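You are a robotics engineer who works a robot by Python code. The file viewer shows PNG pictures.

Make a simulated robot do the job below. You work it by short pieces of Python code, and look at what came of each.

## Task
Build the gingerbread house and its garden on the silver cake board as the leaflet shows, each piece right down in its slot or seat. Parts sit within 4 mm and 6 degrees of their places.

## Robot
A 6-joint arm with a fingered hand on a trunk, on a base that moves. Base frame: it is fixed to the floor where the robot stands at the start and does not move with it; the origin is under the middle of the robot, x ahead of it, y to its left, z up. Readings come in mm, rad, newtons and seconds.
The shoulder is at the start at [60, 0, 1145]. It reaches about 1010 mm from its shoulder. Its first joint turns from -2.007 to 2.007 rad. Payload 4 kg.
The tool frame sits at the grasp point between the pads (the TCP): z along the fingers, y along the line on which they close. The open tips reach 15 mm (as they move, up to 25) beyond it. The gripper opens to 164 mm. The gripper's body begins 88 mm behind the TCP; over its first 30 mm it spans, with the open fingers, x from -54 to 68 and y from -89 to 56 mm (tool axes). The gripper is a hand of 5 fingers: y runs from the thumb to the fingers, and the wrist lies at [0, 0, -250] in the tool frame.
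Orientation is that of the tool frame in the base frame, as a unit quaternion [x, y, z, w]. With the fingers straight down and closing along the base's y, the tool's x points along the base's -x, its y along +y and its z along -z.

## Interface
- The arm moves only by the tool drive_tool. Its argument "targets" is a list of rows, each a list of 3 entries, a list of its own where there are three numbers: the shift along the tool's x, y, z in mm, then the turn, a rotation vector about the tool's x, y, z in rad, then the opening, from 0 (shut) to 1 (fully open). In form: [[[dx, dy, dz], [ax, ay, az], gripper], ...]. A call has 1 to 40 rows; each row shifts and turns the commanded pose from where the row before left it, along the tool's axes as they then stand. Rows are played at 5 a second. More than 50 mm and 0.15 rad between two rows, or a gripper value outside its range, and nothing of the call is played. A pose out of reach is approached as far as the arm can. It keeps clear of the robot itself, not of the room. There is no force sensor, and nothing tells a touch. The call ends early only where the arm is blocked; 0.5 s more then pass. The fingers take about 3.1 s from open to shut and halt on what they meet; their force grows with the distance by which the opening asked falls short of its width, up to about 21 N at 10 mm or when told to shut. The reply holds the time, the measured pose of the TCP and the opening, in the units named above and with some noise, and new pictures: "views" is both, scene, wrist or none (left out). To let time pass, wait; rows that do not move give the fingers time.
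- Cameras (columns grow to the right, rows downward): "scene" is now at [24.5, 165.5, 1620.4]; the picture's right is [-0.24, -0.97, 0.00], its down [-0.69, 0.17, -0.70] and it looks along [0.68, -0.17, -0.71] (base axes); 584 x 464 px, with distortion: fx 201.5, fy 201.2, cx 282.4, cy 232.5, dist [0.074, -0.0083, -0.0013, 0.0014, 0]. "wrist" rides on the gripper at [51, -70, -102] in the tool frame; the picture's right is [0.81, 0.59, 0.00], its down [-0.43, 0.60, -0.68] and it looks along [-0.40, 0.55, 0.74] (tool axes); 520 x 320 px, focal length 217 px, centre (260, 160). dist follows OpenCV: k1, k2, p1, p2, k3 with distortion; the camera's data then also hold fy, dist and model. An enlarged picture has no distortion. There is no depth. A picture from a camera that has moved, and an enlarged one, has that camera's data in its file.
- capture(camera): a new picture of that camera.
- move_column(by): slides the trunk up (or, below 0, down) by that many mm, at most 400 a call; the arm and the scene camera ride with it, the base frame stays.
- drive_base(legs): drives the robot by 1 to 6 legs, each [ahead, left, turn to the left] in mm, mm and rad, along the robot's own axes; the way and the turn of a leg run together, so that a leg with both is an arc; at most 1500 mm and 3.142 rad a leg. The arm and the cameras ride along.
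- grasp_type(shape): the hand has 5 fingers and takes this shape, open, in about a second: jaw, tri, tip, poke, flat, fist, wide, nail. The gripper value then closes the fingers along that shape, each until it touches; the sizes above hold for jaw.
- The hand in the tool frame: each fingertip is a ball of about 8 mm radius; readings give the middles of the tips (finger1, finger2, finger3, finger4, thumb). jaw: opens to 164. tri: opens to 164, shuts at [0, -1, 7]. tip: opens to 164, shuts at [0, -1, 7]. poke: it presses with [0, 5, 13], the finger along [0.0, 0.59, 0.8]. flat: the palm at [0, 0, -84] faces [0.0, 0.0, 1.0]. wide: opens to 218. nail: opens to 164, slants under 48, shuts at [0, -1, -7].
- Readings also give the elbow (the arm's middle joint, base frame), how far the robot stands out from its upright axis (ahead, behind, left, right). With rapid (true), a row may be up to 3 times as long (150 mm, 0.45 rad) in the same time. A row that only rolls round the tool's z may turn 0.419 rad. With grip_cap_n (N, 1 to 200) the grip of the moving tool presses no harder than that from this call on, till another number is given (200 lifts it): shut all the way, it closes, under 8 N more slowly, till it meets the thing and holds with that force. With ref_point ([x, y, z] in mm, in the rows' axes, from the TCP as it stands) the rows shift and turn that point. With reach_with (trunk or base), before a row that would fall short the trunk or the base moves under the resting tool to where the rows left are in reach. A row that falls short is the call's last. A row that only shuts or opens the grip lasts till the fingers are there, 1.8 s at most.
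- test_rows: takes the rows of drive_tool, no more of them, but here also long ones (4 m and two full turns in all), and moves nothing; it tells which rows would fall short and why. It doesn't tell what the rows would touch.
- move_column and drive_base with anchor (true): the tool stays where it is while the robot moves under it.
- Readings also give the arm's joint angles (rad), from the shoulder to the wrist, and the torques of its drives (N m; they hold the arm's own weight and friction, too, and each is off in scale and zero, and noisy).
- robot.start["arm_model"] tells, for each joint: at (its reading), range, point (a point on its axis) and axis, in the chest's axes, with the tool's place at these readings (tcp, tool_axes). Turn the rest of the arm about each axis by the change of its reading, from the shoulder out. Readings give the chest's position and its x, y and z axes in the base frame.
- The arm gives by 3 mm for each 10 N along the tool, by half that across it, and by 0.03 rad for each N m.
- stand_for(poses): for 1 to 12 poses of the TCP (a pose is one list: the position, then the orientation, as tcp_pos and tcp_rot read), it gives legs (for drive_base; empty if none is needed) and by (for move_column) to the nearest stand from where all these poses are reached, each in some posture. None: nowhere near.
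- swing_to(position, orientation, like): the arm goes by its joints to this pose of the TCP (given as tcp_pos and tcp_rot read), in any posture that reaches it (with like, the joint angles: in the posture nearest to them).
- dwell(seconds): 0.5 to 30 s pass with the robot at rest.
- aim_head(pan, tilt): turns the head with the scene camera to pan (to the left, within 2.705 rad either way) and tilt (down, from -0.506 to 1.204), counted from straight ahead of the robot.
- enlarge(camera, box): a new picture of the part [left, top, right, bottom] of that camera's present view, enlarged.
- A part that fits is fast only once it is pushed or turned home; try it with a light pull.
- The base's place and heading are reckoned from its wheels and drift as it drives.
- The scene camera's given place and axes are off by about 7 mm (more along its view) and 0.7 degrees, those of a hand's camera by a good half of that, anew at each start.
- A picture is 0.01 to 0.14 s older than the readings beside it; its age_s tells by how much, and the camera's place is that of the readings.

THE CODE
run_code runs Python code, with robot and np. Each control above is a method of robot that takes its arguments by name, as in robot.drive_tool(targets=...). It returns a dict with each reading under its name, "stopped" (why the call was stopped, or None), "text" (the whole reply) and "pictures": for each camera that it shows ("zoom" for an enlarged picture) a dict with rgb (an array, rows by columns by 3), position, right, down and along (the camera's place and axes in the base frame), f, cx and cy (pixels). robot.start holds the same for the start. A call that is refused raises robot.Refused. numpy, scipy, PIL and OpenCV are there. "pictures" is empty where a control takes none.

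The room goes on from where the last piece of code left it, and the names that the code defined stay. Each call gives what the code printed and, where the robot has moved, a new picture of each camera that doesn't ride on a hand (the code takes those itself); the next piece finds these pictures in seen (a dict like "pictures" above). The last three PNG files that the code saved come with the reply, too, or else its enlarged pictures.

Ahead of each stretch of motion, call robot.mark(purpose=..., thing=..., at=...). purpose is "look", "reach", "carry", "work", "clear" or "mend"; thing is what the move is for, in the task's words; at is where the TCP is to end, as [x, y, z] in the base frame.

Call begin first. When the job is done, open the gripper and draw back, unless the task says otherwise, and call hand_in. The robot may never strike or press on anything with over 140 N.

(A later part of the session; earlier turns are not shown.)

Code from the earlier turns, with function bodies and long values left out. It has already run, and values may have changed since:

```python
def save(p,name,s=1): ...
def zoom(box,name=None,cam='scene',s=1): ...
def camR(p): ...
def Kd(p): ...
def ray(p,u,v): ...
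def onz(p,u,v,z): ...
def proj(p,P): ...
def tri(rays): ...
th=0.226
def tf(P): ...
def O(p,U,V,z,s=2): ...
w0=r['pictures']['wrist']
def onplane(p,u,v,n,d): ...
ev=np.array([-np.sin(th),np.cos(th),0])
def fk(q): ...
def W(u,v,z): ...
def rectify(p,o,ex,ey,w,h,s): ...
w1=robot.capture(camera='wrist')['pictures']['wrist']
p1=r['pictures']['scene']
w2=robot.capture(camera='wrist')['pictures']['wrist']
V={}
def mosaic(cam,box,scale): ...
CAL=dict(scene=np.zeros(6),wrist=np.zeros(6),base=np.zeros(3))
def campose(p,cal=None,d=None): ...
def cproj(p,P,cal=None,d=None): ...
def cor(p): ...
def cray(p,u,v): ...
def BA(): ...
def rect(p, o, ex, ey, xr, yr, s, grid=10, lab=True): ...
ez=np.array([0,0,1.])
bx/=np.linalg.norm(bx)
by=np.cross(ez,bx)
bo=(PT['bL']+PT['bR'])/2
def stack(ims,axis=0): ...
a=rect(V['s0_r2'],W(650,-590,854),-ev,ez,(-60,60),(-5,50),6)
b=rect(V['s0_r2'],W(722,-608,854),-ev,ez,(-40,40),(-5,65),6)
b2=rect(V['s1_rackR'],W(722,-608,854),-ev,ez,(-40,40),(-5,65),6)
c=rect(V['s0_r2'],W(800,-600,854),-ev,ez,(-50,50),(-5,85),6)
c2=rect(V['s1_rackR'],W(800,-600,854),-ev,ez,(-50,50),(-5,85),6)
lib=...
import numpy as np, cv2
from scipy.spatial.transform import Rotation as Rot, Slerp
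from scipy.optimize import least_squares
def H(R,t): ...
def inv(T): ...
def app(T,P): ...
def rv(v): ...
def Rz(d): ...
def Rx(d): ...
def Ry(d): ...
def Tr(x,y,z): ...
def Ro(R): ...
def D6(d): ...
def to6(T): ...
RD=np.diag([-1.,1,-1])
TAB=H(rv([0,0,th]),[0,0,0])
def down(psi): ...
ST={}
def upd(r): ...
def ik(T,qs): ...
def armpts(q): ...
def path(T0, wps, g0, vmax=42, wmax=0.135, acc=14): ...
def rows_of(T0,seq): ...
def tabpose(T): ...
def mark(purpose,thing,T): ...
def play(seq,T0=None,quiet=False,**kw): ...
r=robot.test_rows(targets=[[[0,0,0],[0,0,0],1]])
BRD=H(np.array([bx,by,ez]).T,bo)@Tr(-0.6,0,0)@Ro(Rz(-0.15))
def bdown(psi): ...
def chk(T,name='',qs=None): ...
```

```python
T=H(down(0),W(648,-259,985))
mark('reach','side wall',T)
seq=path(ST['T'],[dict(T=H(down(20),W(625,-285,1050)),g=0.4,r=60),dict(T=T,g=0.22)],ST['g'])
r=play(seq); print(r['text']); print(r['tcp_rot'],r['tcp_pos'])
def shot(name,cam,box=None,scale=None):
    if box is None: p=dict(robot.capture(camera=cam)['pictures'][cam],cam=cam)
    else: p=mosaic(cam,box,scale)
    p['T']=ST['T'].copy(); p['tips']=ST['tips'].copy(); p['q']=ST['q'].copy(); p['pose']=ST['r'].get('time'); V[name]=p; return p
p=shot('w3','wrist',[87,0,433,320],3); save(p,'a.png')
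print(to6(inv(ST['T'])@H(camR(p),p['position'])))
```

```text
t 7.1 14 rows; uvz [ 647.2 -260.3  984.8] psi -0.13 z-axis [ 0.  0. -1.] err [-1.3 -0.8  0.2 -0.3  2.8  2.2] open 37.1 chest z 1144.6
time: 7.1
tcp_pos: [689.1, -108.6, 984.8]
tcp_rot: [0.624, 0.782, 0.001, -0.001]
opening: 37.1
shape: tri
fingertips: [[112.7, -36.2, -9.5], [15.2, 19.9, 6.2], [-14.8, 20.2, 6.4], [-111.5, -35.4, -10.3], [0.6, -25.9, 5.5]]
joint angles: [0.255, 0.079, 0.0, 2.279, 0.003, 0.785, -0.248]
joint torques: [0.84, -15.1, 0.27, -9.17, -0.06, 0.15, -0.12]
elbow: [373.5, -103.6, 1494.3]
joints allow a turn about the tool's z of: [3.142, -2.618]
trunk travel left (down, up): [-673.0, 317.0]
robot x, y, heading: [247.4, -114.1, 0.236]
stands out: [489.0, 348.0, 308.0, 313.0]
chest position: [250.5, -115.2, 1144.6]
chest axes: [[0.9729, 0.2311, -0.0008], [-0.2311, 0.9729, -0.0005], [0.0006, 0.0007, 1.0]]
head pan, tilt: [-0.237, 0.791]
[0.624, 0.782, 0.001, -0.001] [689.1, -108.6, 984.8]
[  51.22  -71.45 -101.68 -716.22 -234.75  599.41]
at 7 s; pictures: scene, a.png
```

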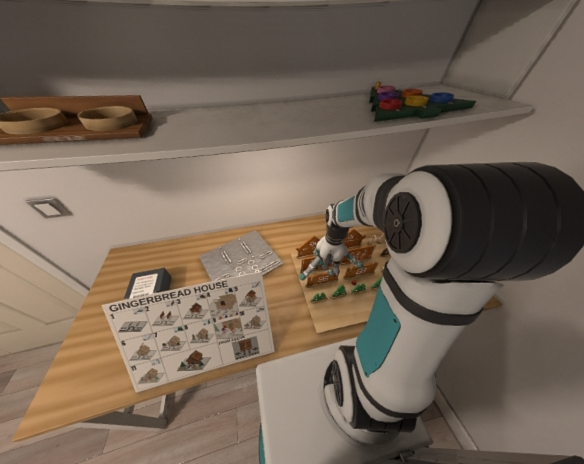

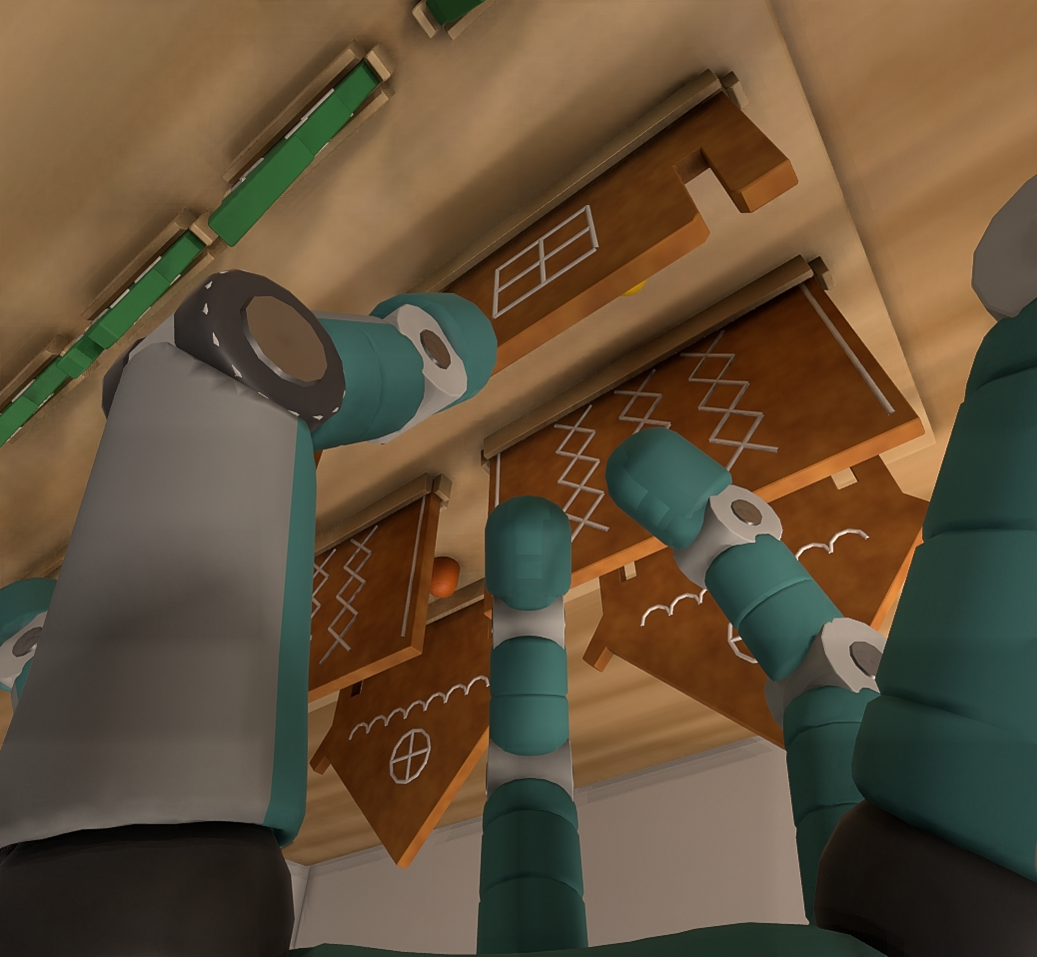

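```python
Tst=H(Rot.from_quat([0,1,0,0]).as_matrix(),[246,-271.8,1070]); T2=H(Rot.from_quat([-0.116,0.993,0.001,0]).as_matrix(),[552.3,-322.2,1072.1])
for n,p,T in (('w0',w0,Tst),('w1',w1,Tst),('w2',w2,T2),('w2m',V['w2'],T2),('w3',V['w3'],ST['T'])):
    print(n,p['position'],to6(inv(T)@H(camR(p),p['position'])))
for i in range(3):
    p=robot.capture(camera='wrist')['pictures']['wrist']; print(p['position'],p['along']*1000,to6(inv(ST['T'])@H(camR(p),p['position'])))
print('fk',to6(inv(ST['T'])@ST['chest']@fk(ST['q'])[0]))
p=shot('s3','scene',[285,195,382,300],6); save(p,'a.png',2); print(p['position'],p['along']*1000,p1['along']*1000)
```

```text
w0 [ 194.  -339.6 1173.5] [  52.    -67.8  -103.5  -718.29 -232.04  599.23]
w1 [ 194.  -339.6 1173.5] [  52.    -67.8  -103.5  -718.26 -232.03  599.23]
w2 [ 519.5 -403.7 1173.7] [  50.68  -71.54 -101.75 -715.64 -233.92  596.47]
w2m [ 519.5 -403.7 1173.7] [  50.68  -71.54 -101.75 -715.64 -233.92  596.47]
w3 [ 608.1  -74.8 1086.6] [  51.22  -71.45 -101.68 -716.22 -234.75  599.41]
[ 608.1  -74.8 1086.6] [ 620.1 -265.6 -738.2] [  51.22  -71.45 -101.68 -716.22 -234.75  599.41]
[ 608.1  -74.8 1086.6] [ 620.1 -265.6 -738.2] [  51.22  -71.45 -101.68 -716.22 -234.75  599.41]
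[ 608.1  -74.8 1086.6] [ 620.1 -265.6 -738.2] [  51.22  -71.45 -101.68 -716.22 -234.75  599.41]
fk [-0.72 -1.38  0.43  1.87 -0.73 -0.28]
[ 237.1   51.8 1620.3] [ 703.2   -3.4 -711. ] [ 703.5   -3.  -710.7]
at 7 s; pictures: a.png
```

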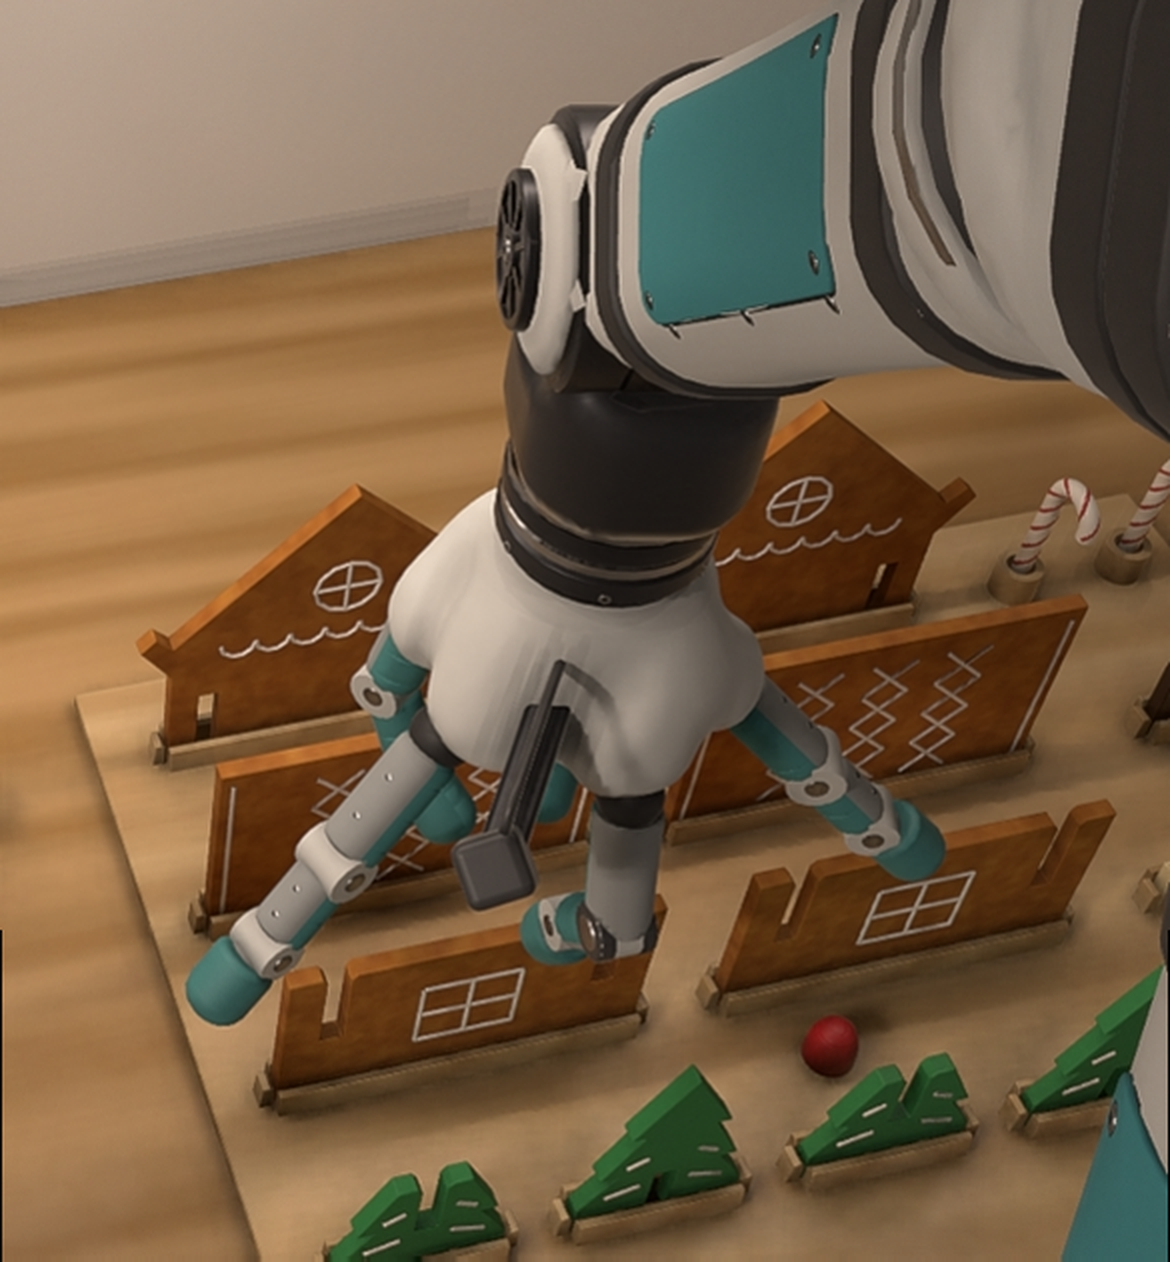

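```python
Ti=inv(ST['T'])
def tri2(a,b): 
    X,e=tri([cray(V[a[0]],a[1],a[2]),cray(V[b[0]],b[1],b[2])]); return app(Ti,X),np.round(e,1)
print('thumb PIP',tri2(('w3',284,338),('s3',592/2,936/2)))
print('thumb DIP',tri2(('w3',435,348),('s3',548/2,924/2)))
def radial(p,u,v,az,off,T):
    n=T[:3,:3]@np.array([-np.sin(np.radians(az)),np.cos(np.radians(az)),0]); X=onplane(cor(p),u,v,n,n@T[:3,3]+off); X=app(inv(T),X)
    return np.round([X[0]*np.cos(np.radians(az))+X[1]*np.sin(np.radians(az)),X[2]],1)
T=ST['T']
for off in (8,9,10):
    print(off,'thumb',radial(V['w3'],284,338,-90,off,T),radial(V['w3'],435,348,-90,off-1,T),'f2',radial(V['w3'],868,662,54,-off,T),radial(V['w3'],745,512,54,-off+1,T))
    print('f1',radial(V['s3'],354/2,882/2,-18,-off,T),radial(V['s3'],281/2,963/2,-18,-off+1,T),'f4',radial(V['s3'],816/2,789/2,198,off,T),radial(V['s3'],872/2,841/2,198,off-1,T))
    print('open f2',radial(V['s1_rackR'],730/2,608/2,54,-off,T2),radial(V['s1_rackR'],636/2,663/2,54,-off+1,T2), 'open thumb',radial(V['w2full'],233/2,162/2,-90,off,T2),radial(V['w2full'],260/2,22/2,-90,off-1,T2))
print('base f1',radial(V['s3'],445/2,735/2,-18,0,T),'tip f1',radial(V['s3'],218/2,993/2,-18,0,T),'tip f4',radial(V['s3'],917/2,850/2,198,0,T))
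print('tip thumb',radial(V['w3'],455,345,-90,0,T),'tip f2',radial(V['w3'],652,474,54,0,T))
# sizes
for n,P_,px in (('tip3',[-14.8,20.2,6.4],86),): 
    d=np.linalg.norm(app(T,P_)-campose(V['w3'])[1]); print(n,px/V['w3']['f']*d, cproj(V['w3'],app(T,ST['tips'])))
print(cproj(V['s3'],app(T,ST['tips']))*2, cproj(V['s3'],app(T,[[0,0,-250],[0,0,-180],[0,0,-135],[51,-70,-102]]))*2)
for P_ in ([0,0,-250],[0,0,-180],[0,0,-135],[51,-70,-102]):
    R_,t_=campose(V['s3']); print('mm per px2',((app(T,P_)-t_)@R_)[2]/V['s3']['f']/2)
```

```text
thumb PIP (array([ -2.24, -52.79, -22.52]), array([0.8, 0.8]))
thumb DIP (array([ -6.02, -23.51,  16.47]), array([1.7, 1.7]))
8 thumb [ 56.5 -36.4] [33.8 -7.2] f2 [ 60.5 -39.6] [46.5 -6.6]
f1 [ 71.7 -41.3] [ 94.7 -15.3] f4 [ 84.2 -48.1] [107.1 -22.9]
open f2 [-2638.7  2910.4] [-26088.9  30987.2] open thumb [ 74.7 -46.5] [ 87.7 -10.8]
9 thumb [ 56.8 -37.9] [34.7 -9.3] f2 [ 59.3 -40.4] [45.5 -7.8]
f1 [ 72.7 -43.4] [ 95.6 -17.4] f4 [ 83.8 -49.4] [106.6 -24.2]
open f2 [-2674.9  2950.5] [-26400.4  31357. ] open thumb [ 74.7 -47.7] [ 87.3 -12.8]
10 thumb [ 57.2 -39.4] [ 35.5 -11.4] f2 [ 58.1 -41.2] [44.6 -9. ]
f1 [ 73.7 -45.4] [ 96.5 -19.5] f4 [ 83.3 -50.7] [106.1 -25.6]
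open f2 [-2711.1  2990.6] [-26712.   31726.8] open thumb [ 74.6 -49. ] [ 87.  -14.9]
base f1 [ 37.9 -80. ] tip f1 [111.7  -3.2] tip f4 [125.1 -10.4]
tip thumb [22.9 15.5] tip f2 [31.   7.2]
tip3 20.666736492114573 [[1250.4  -222.44]
 [ 629.28  468.92]
 [ 520.12  524.08]
 [  44.92  610.9 ]
 [ 443.41  359.56]]
[[200.07 990.72]
 [436.97 811.69]
 [523.46 794.33]
 [889.82 846.26]
 [532.74 918.42]] [[657.32 243.06]
 [606.67 443.93]
 [578.06 557.38]
 [479.66 864.28]]
mm per px2 0.24480544171369575
mm per px2 0.26541142089510655
mm per px2 0.2786581217974421
mm per px2 0.26544692164663547
at 7 s; pictures: none, as the robot has not moved
```

```python
lib2=r'''
from scipy.ndimage import map_coordinates, gaussian_filter
PR={}; SG={}
def par(**kw):
    for k,(v,s) in kw.items(): PR[k]=float(v); SG[k]=(float(v),s)
def mirror(h): 
    h=[tuple(x) for x in h]; return np.array(h+[(-x,z) for x,z in h[::-1] if abs(x)>1e-9],float)
I4=np.eye(4)
def poly_lines(pts,y): return [[(a[0],y,a[1]),(b[0],y,b[1])] for a,b in zip(pts[:-1],pts[1:])]
def circ(cx,cz,r,n=12,ph=0): return [(cx+r*np.cos(2*np.pi*(i+ph)/n),cz+r*np.sin(2*np.pi*(i+ph)/n)) for i in range(n+1)]
def geom(kind,p):
    t=p['t']; el=[]; ice=[]; yi=t/2+p['ice']
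    if kind=='wall':
        L,Hh,s,w,c=p['wL'],p['wH'],p['ws'],p['sw'],p['wc']
        el=[(I4,mirror([(L,0),(L,Hh),(s+w+c,Hh),(s+w,Hh-c),(s+w,p['wd']),(s-w,p['wd']),(s-w,Hh-c),(s-w-c,Hh)]),t/2)]
        for y in (-yi,yi):
            for x in (-p['wwx'],0,p['wwx']): ice+=poly_lines([(x,p['wwz']-p['wwh']),(x,p['wwz']+p['wwh'])],y)
            for z in (-p['wwh'],0,p['wwh']): ice+=poly_lines([(-p['wwx'],p['wwz']+z),(p['wwx'],p['wwz']+z)],y)
    elif kind=='gable':
        L,s,w,c=p['gL'],p['gs'],p['sw'],p['gc']
        el=[(I4,mirror([(s-w-c,0),(s-w,c),(s-w,p['gd']),(s+w,p['gd']),(s+w,c),(s+w+c,0),(L,0),(L,p['gz0']),(p['gx1'],p['gz1']),(p['gx2'],p['gz2']),(p['gx3'],p['gz3']),(0,p['gH'])]),t/2)]
        for y in (-yi,yi):
            r=p['gwr']; z=p['gwz']; ice+=poly_lines([(0,z-r),(0,z+r)],y)+poly_lines([(-r,z),(r,z)],y)
    elif kind=='roof':
        el=[(I4,mirror([(p['rL'],0),(p['rL'],p['rH'])]),p['rt']/2)]; yi=p['rt']/2+p['ice']
        for y in (-yi,):
            for x in (-p['rx'],p['rx']): ice+=poly_lines([(x,8),(x,86)],y)
            for x in (-p['rcx'],0,p['rcx']):
                for k in range(4):
                    z=p['rcz']+(k-2)*p['rcs']
                    for sg in (1,-1): ice+=poly_lines([(x-sg*p['rcw'],z),(x+sg*p['rcw'],z+p['rcs'])],y)
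    elif kind in('ttop','tbase'):
        w,c=p['tsw'],p['tc']; side=[(p['tL'],0),(p['tx1'],p['tz1']),(p['tx2'],p['tz1'])]
        if kind=='ttop': h=[(0,p['td']),(w,p['td']),(w,c),(w+c,0)]+side+[(p['tx3'],p['tz2']),(p['tx4'],p['tz2']),(0,p['tH'])]; h=h[1:]
        else: h=side+[(p['tx5'],p['tbH']),(w+c,p['tbH']),(w,p['tbH']-c),(w,p['tbd'])]
        el=[(I4,mirror(h),t/2)]
    elif kind=='fence':
        h=[(p['fL'],0),(p['fL'],p['fz0'])]; w=p['fw']
        for k in (2,1):
            x=k*p['fs']; h+=[(x+w,p['fz0']),(x+w,p['fz1']),(x,p['fH']),(x-w,p['fz1']),(x-w,p['fz0'])]
        h+=[(w,p['fz0']),(w,p['fz1']),(0,p['fH'])]
        el=[(I4,mirror(h),t/2)]
    elif kind=='door':
        L=p['dL']; h=[(L,0)]+[(L*np.cos(a),p['dH']-L+L*np.sin(a)) for a in np.linspace(0,np.pi/2,6)[:-1]]+[(0,p['dH'])]
        el=[(I4,mirror(h),t/2)]
        for y in (-yi,): ice+=poly_lines(circ(0,p['dz'],p['dr']),y)
    elif kind=='board':
        a,b,h,c=p['ra'],p['rb'],p['rh'],p['rc']
        def bar(M,inner,half): el.append((M,np.array([(inner,0),(inner+b-a,0),(inner+b-a,h),(inner+c,h),(inner,h-p['rcv'])]),half))
        def slot(x,y,ang,spans,inner):
            M=Tr(x,y,0)@Ro(Rz(ang))
            for k in (0,180):
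                for m,hl in spans: bar(M@Ro(Rz(k+90))@Tr(0,m,0),a,hl)
                bar(M@Ro(Rz(k)),inner,p['rsw'])
        el.append((Tr(0,(p['by0']+p['by1'])/2,0),np.array([(-p['bw'],-p['bt']),(p['bw'],-p['bt']),(p['bw'],0),(-p['bw'],0)]),(p['by1']-p['by0'])/2))
        slot(0,p['Ydoor'],0,[(0,p['Rdoor'])],p['Idoor'])
        for s in (-1,1):
            slot(s*p['Xwall'],0,90,[(0,p['Rwall'])],p['Iwall'])
            slot(s*p['Xtree'],p['Ytree'],0,[(p['Mtree'],p['Rtree']),(-p['Mtree'],p['Rtree'])],p['Itree'])
            slot(s*p['Xfence'],p['Yfence'],0,[(0,p['Rfence'])],p['Ifence'])
    segs=[];smooth=[]
    for M,poly,hl in el:
        n=len(poly); F=np.c_[poly[:,0],np.full(n,-hl),poly[:,1]]; B=F+[0,2*hl,0]
        if M is not I4: F=app(M,F);B=app(M,B)
        segs+= [np.stack([F,np.roll(F,-1,0)],1),np.stack([B,np.roll(B,-1,0)],1)]
        if kind!='door': segs.append(np.stack([F,B],1))
    if kind=='board':
        for s in (-1,1):
            for x,y,z,rs in ((p['Xgum'],p['Ygum1'],p['hgum'],(p['gri'],p['gro'])),(p['Xgum'],p['Ygum2'],p['hgum'],(p['gri'],p['gro'])),(p['Xcane'],p['Ycane'],p['hcane'],(p['cri'],p['cro']))):
                for r in rs:
                    C=np.array(circ(s*x,y,r,16)); C=np.c_[C,np.full(17,z)]; segs.append(np.stack([C[:-1],C[1:]],1))
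    segs=np.concatenate(segs); ne=len(segs)
    if ice: segs=np.concatenate([segs,np.array(ice,float)])
    return segs,ne,el
def earclip(poly):
    idx=list(range(len(poly))); A=sum(poly[i-1,0]*poly[i,1]-poly[i,0]*poly[i-1,1] for i in idx)
    if A<0: idx=idx[::-1]
    cr=lambda a,b,c:(b[0]-a[0])*(c[1]-a[1])-(b[1]-a[1])*(c[0]-a[0]); out=[]
    while len(idx)>3:
        for k in range(len(idx)):
            i,j,l=idx[k-1],idx[k],idx[(k+1)%len(idx)]; a,b,c=poly[i],poly[j],poly[l]
            if cr(a,b,c)<=1e-9: continue
            if any(cr(a,b,poly[m])>=-1e-9 and cr(b,c,poly[m])>=-1e-9 and cr(c,a,poly[m])>=-1e-9 for m in idx if m not in(i,j,l)): continue
            out.append((i,j,l)); idx.pop(k); break
        else: break
    out.append(tuple(idx[:3])); return out
def tris_of(el):
    T=[]
    for M,poly,hl in el:
        n=len(poly); F=app(M,np.c_[poly[:,0],np.full(n,-hl),poly[:,1]]); B=app(M,np.c_[poly[:,0],np.full(n,hl),poly[:,1]])
        for tr in earclip(poly): T+=[F[list(tr)],B[list(tr)]]
        for i in range(n): T+=[[F[i-1],F[i],B[i]],[F[i-1],B[i],B[i-1]]]
    return np.array(T)
def occluded(o,P,TR):
    if len(TR)==0: return np.zeros(len(P),bool)
    D=P-o; dist=np.linalg.norm(D,axis=1); D=D/dist[:,None]
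    e1=TR[:,1]-TR[:,0];e2=TR[:,2]-TR[:,0];s=o-TR[:,0]; n=np.cross(e1,e2); A=np.cross(e2,s); Bq=np.cross(s,e1); tn=np.einsum('ij,ij->i',e2,Bq)
    out=np.zeros(len(P),bool)
    for i in range(0,len(P),2000):
        d=D[i:i+2000]; det=-(d@n.T); det[np.abs(det)<1e-9]=1e-9; u=(d@A.T)/det; v=(d@Bq.T)/det; t=tn/det
        out[i:i+2000]=((u>=0)&(v>=0)&(u+v<=1)&(t>0)&(t<dist[i:i+2000,None]-0.35)).any(1)
    return out
FAZ=np.radians([-18,54,126,198,-90]); FB=np.array([44.,-92.]); FL=(55.,36.,20.)
def finger2d(r,z):
    def pts(x):
        a=x[0]; b=a-x[1]; c=b-0.7*x[1]; P=[FB]
        for l,an in zip(FL,(a,b,c)): P.append(P[-1]+l*np.array([np.sin(an),np.cos(an)]))
        return np.array(P)
    s=least_squares(lambda x:pts(x)[-1]-[r,z],[0.3,0.6],bounds=([-2,0],[2,2])); P=pts(s.x); P[-1]=[r,z]; return P
_fc={}
def handcaps(tips,cam=True):
    C=[]
    for az,tp in zip(FAZ,tips):
        key=(round(float(tp[0]*np.cos(az)+tp[1]*np.sin(az)),1),round(float(tp[2]),1))
        if key not in _fc: _fc[key]=finger2d(*key)
        P=_fc[key]; P=np.c_[P[:,0]*np.cos(az),P[:,0]*np.sin(az),P[:,1]]
        C+=[(P[0],P[1],10.5),(P[1],P[2],9.5),(P[2],P[3],8.5),(P[0]+[0,0,-8],P[0]*[.5,.5,1]+[0,0,-40],16)]
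    C+=[(np.array([0,0,-122.]),np.array([0,0,-130.]),38),(np.array([0,0,-150.]),np.array([0,0,-190.]),34),(np.array([0,0,-200.]),np.array([0,0,-255.]),42)]
    if cam: C+=[(np.array([54,-74,-107.]),np.array([54,-74,-108.]),14),(np.array([54,-74,-108.]),np.array([20,-27,-130.]),8)]
    return C
def capocc(o,P,caps,grow=2.0):
    out=np.zeros(len(P),bool); D=P-o; dist=np.linalg.norm(D,axis=1); D=D/dist[:,None]
    for a,b,r in caps:
        n=max(2,int(np.linalg.norm(b-a)/(r*0.5))+1); C=a+(b-a)*np.linspace(0,1,n)[:,None]-o
        t=D@C.T; d2=(C*C).sum(1)-t*t; out|=((d2<(r+grow)**2)&(t>0)&(t<dist[:,None]+r*0.5)).any(1)
    return out
def armcaps(q):
    A=armpts(q); f=(A[5]-A[4]); f/=np.linalg.norm(f)
    return [(A[1],A[3],62),(A[3],A[4],66),(A[4],A[4]+f*120,52),(A[4]+f*120,A[5],42)]
KIND={}
def addobj(name,kind,T,sig=(3,3,3,20,20,20)):
    KIND[name]=kind; POSE[name]=T.copy(); PSIG[name]=np.array(sig,float); POSE0[name]=T.copy()
POSE={};PSIG={};POSE0={}
def prep(p):
    if '_g' not in p:
        im=np.sqrt(p['rgb'].astype(np.float32)/255.); p['_g']=cv2.GaussianBlur(im,(0,0),0.7)
    return p['_g']
def leaf_tris():
    A=app(TAB,[[596,-10,1110],[596,404,1110],[443,404,850],[443,-10,850]]); return np.array([A[[0,1,2]],A[[0,2,3]]])
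def samples(p,objs,poses,step=5):
    R,o=campose(p); h,w=p['rgb'].shape[:2]; G={k:geom(k,PR) for k in set(KIND[n] for n in poses)}
    TRc={k:tris_of(G[k][2]) for k in G}; TR=[leaf_tris()]
    for n in poses:
        t=app(poses[n],TRc[KIND[n]].reshape(-1,3)); X=(t-o)@R
        if (X[:,2]>5).all():
            uv=cproj(p,t)
            if uv[:,0].max()<0 or uv[:,0].min()>w or uv[:,1].max()<0 or uv[:,1].min()>h: continue
        TR.append(t.reshape(-1,3,3))
    TR=np.concatenate(TR); S=[]
    for oi,n in enumerate(objs):
        sg,ne,_=G[KIND[n]]; A=app(poses[n],sg[:,0]);B=app(poses[n],sg[:,1])
        ok=(((A-o)@R)[:,2]>20)&(((B-o)@R)[:,2]>20); a=cproj(p,A);b=cproj(p,B); L=np.linalg.norm(b-a,axis=1)
        for i in np.where(ok&(L>3.5)&(L<5000))[0]:
            m=max(1,int((L[i]-3)/step)); t=(np.arange(m)+.5)/m; t=0.5+(t-.5)*(L[i]-3)/L[i]; d=(b[i]-a[i])/L[i]
            S.append(np.c_[np.full(m,oi),np.full(m,i),t,np.full(m,i>=ne),np.tile([-d[1],d[0]],(m,1)),A[i]+t[:,None]*(B[i]-A[i])])
    if not S: return np.zeros((0,11))
    S=np.concatenate(S); uv=cproj(p,S[:,6:9]); m=(uv[:,0]>4)&(uv[:,0]<w-4)&(uv[:,1]>4)&(uv[:,1]<h-4); S=np.c_[S,uv][m]
    if 'tips' in p:
        Tt=H(R,o)@inv(MW()) if p['cam']=='wrist' else p['T']
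        caps=[(app(Tt,a),app(Tt,b),r) for a,b,r in handcaps(p['tips'],p['cam']!='wrist')]
        if p['cam']=='scene' and 'q' in p: caps+=armcaps(p['q'])
        S=S[~capocc(o,S[:,6:9],caps,2.5 if p['cam']=='wrist' else 3.5)]
    S=S[~occluded(o,S[:,6:9],TR)]
    if 'zmin' in p or True:
        keep=np.ones(len(S),bool)
        for oi,n in enumerate(objs):
            if n in INRACK and np.allclose(poses[n][:3,3],POSE_R[n][:3,3],atol=6):
                zl=app(inv(poses[n]),S[:,6:9])[:,2]; keep&=~((S[:,0]==oi)&(zl<12))
        S=S[keep]
    return S
INRACK=set(); POSE_R={}
MW0=H(rv([-0.7167,-0.2336,0.5984]),[51.2,-70.3,-102.1])
def MW(): return MW0@D6(CAL['wrist'])
def measure(p,S,rng):
    if len(S)==0: return S,np.zeros((0,2)),np.zeros(0)
    g=prep(p); k=np.arange(-rng-3,rng+3.01,0.5); U=S[:,9:11]; N=S[:,4:6]; Tn=np.c_[N[:,1],-N[:,0]]
    prof=0
    for tt in (-1.5,0,1.5):
        X=(U[:,None]+N[:,None]*k[None,:,None]+Tn[:,None]*tt-0.5).astype(np.float32)
        prof=prof+cv2.remap(g,X[...,0],X[...,1],cv2.INTER_LINEAR,borderMode=cv2.BORDER_REPLICATE)/3
    E=np.zeros(prof.shape[:2]); E[:,2:-2]=np.linalg.norm(prof[:,4:]-prof[:,:-4],axis=2)
    from scipy.ndimage import gaussian_filter1d
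    rid=S[:,3]>0
    if rid.any():
        b=prof[rid][...,2]; E[rid]=gaussian_filter1d(b,2.5,axis=1,mode='nearest')-np.percentile(b,15,axis=1)[:,None]
    pk=np.zeros_like(E,bool); pk[:,1:-1]=(E[:,1:-1]>E[:,:-2])&(E[:,1:-1]>=E[:,2:]); pk&=np.abs(k)<=rng
    sc=np.where(pk,np.minimum(E,0.15)*np.exp(-0.5*(k/(rng*0.7))**2)+E*0.05,0); j=sc.argmax(1); i=np.arange(len(S)); j=np.clip(j,1,len(k)-2)
    e=E[i,j]; den=E[i,j-1]-2*e+E[i,j+1]; off=k[j]+0.25*(E[i,j-1]-E[i,j+1])/np.where(np.abs(den)<1e-9,-1,den)
    ok=(sc[i,j]>0)&(e>np.where(rid,0.1,0.035))
    # drop samples with a near parallel neighbour edge
    from scipy.spatial import cKDTree
    prs=cKDTree(U).query_pairs(4.5,output_type='ndarray')
    if len(prs):
        a,b=prs.T; dn=np.abs(((U[a]-U[b])*N[a]).sum(1)); m=((S[a,0]!=S[b,0])|(S[a,1]!=S[b,1]))&(np.abs((N[a]*N[b]).sum(1))>0.97)&(dn<2.6)&(dn>0.4)
        ok[a[m]]=False;ok[b[m]]=False
    return S[ok],(U+N*off[:,None])[ok],np.clip(e[ok]/0.1,0.3,1)
def overlay(p,objs,poses=None,box=None,s=2,gain=1.0):
    poses=poses or POSE; S=samples(p,objs,poses,step=2.5); h,w=p['rgb'].shape[:2]; box=box or [0,0,w,h]; l,t,r,b=[int(x) for x in box]; l=max(l,0);t=max(t,0);r=min(r,w);b=min(b,h)
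    im=cv2.resize(np.clip(p['rgb'][t:b,l:r]*gain,0,255).astype(np.uint8),None,fx=s,fy=s,interpolation=cv2.INTER_CUBIC)
    for x in S:
        u,v=int((x[9]-l)*s),int((x[10]-t)*s)
        if 0<=u<im.shape[1] and 0<=v<im.shape[0]: im[v,u]=(255,0,255) if x[3] else (0,255,0) if KIND[objs[int(x[0])]] not in('ttop','tbase') else (255,255,0)
    return im
'''
exec(lib2); open('lib.py','w').write(lib); open('lib2.py','w').write(lib2)
par(t=(6.3,.7),rt=(6,.7),ice=(0.3,.4),wL=(67,1),wH=(74,1),ws=(49.3,1),sw=(4.4,.5),wc=(2,.5),wd=(37,1),wwx=(17.7,1),wwz=(40,1),wwh=(15.8,1),
 gL=(67,1),gs=(51.3,1),gc=(2,.5),gd=(37,1),gz0=(51.5,2),gx1=(79.3,1),gz1=(69.5,1),gx2=(74.3,1),gz2=(74.5,1),gx3=(67,1),gz3=(68,1),gH=(134,2),gwr=(13,1),gwz=(86.3,1),
 rL=(73.7,1),rH=(93.5,1.5),rx=(69,1),rcx=(29.5,1),rcz=(47,1.5),rcs=(18,.5),rcw=(9,.5),
 tsw=(4.3,.5),tc=(1.8,.5),tL=(29.7,1),tx1=(19.5,1),tz1=(33,1.5),tx2=(23.5,1),tx3=(11.5,1),tz2=(56.5,1.5),tx4=(15.5,1),tH=(86.5,2),td=(29.5,1.5),tx5=(11.5,1),tbH=(56,1.5),tbd=(29,1.5),
 fL=(44.3,1),fz0=(22,1.5),fw=(5.3,.5),fs=(18.3,.5),fz1=(34,1.5),fH=(40.5,1.5),dL=(17.3,1),dH=(50.5,1.5),dz=(34.5,1.5),dr=(7.2,.5),
 ra=(4,.5),rb=(8,.5),rh=(8,1),rc=(1.4,.5),rcv=(1.6,.7),rsw=(4,.5),bw=(151,1.5),bt=(12,1),by0=(-176,2),by1=(84,2),Ydoor=(-65,1),Rdoor=(17.6,1),Idoor=(18.7,1),Xwall=(51.3,1),Rwall=(39.3,1),Iwall=(67.9,1),
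 Xtree=(110.9,1),Ytree=(-95.1,1),Mtree=(18.3,1),Rtree=(11.3,1),Itree=(30.5,1),Xfence=(94.1,1),Yfence=(-158.8,1),Rfence=(44.3,1),Ifence=(45.2,1),
 Xgum=(31.3,1),Ygum1=(-92.8,1),Ygum2=(-126.1,1),hgum=(4.5,1),gri=(10,.5),gro=(13.5,.5),Xcane=(26.8,1),Ycane=(-158.8,1),hcane=(16,1),cri=(5,.7),cro=(9.3,.7))
def rackpose(u,v,z=854): return TAB@Tr(u,v,z)@Ro(Rz(-90))
for n,k,u,v in (('wall1','wall',648,-258.6),('wall2','wall',648,-426.7),('gable1','gable',801.2,-263.6),('gable2','gable',801.2,-446.4),('roof1','roof',722,-264),('roof2','roof',722,-447),
   ('tb1','tbase',580,-222),('tt1','ttop',580,-305),('tb2','tbase',580,-388.5),('tt2','ttop',580,-471.5),('fence1','fence',649,-583.5),('fence2','fence',580,-580),('door','door',723,-596)):
    addobj(n,k,rackpose(u,v)); INRACK.add(n); POSE_R[n]=POSE[n].copy()
addobj('board','board',BRD@Tr(0,46.7,0))
tips_open=np.array([[113.1,-37.2,-11.2],[52.3,73.1,6.6],[-53.4,72.6,7.0],[-112.6,-37.0,-10.9],[0.0,-89.8,6.5]])
for k in ('w2','s1_rackR','s1_rackL','w2full'): V[k].update(tips=tips_open,T=T2,pose=3.2)
V['s1_board']['pose']=3.2
for k in V:
    if V[k].get('stand')==0: V[k]['pose']=0
V['w0_b'].update(tips=tips_open,T=Tst)
ALL=list(KIND)
save(overlay(V['w3'],ALL,s=1),'a.png'); save(overlay(V['s1_rackR'],ALL,s=2),'b.png'); save(overlay(V['s1_board'],['board'],s=2),'c.png')
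```

```text
at 7 s; pictures: a.png, b.png, c.png
```

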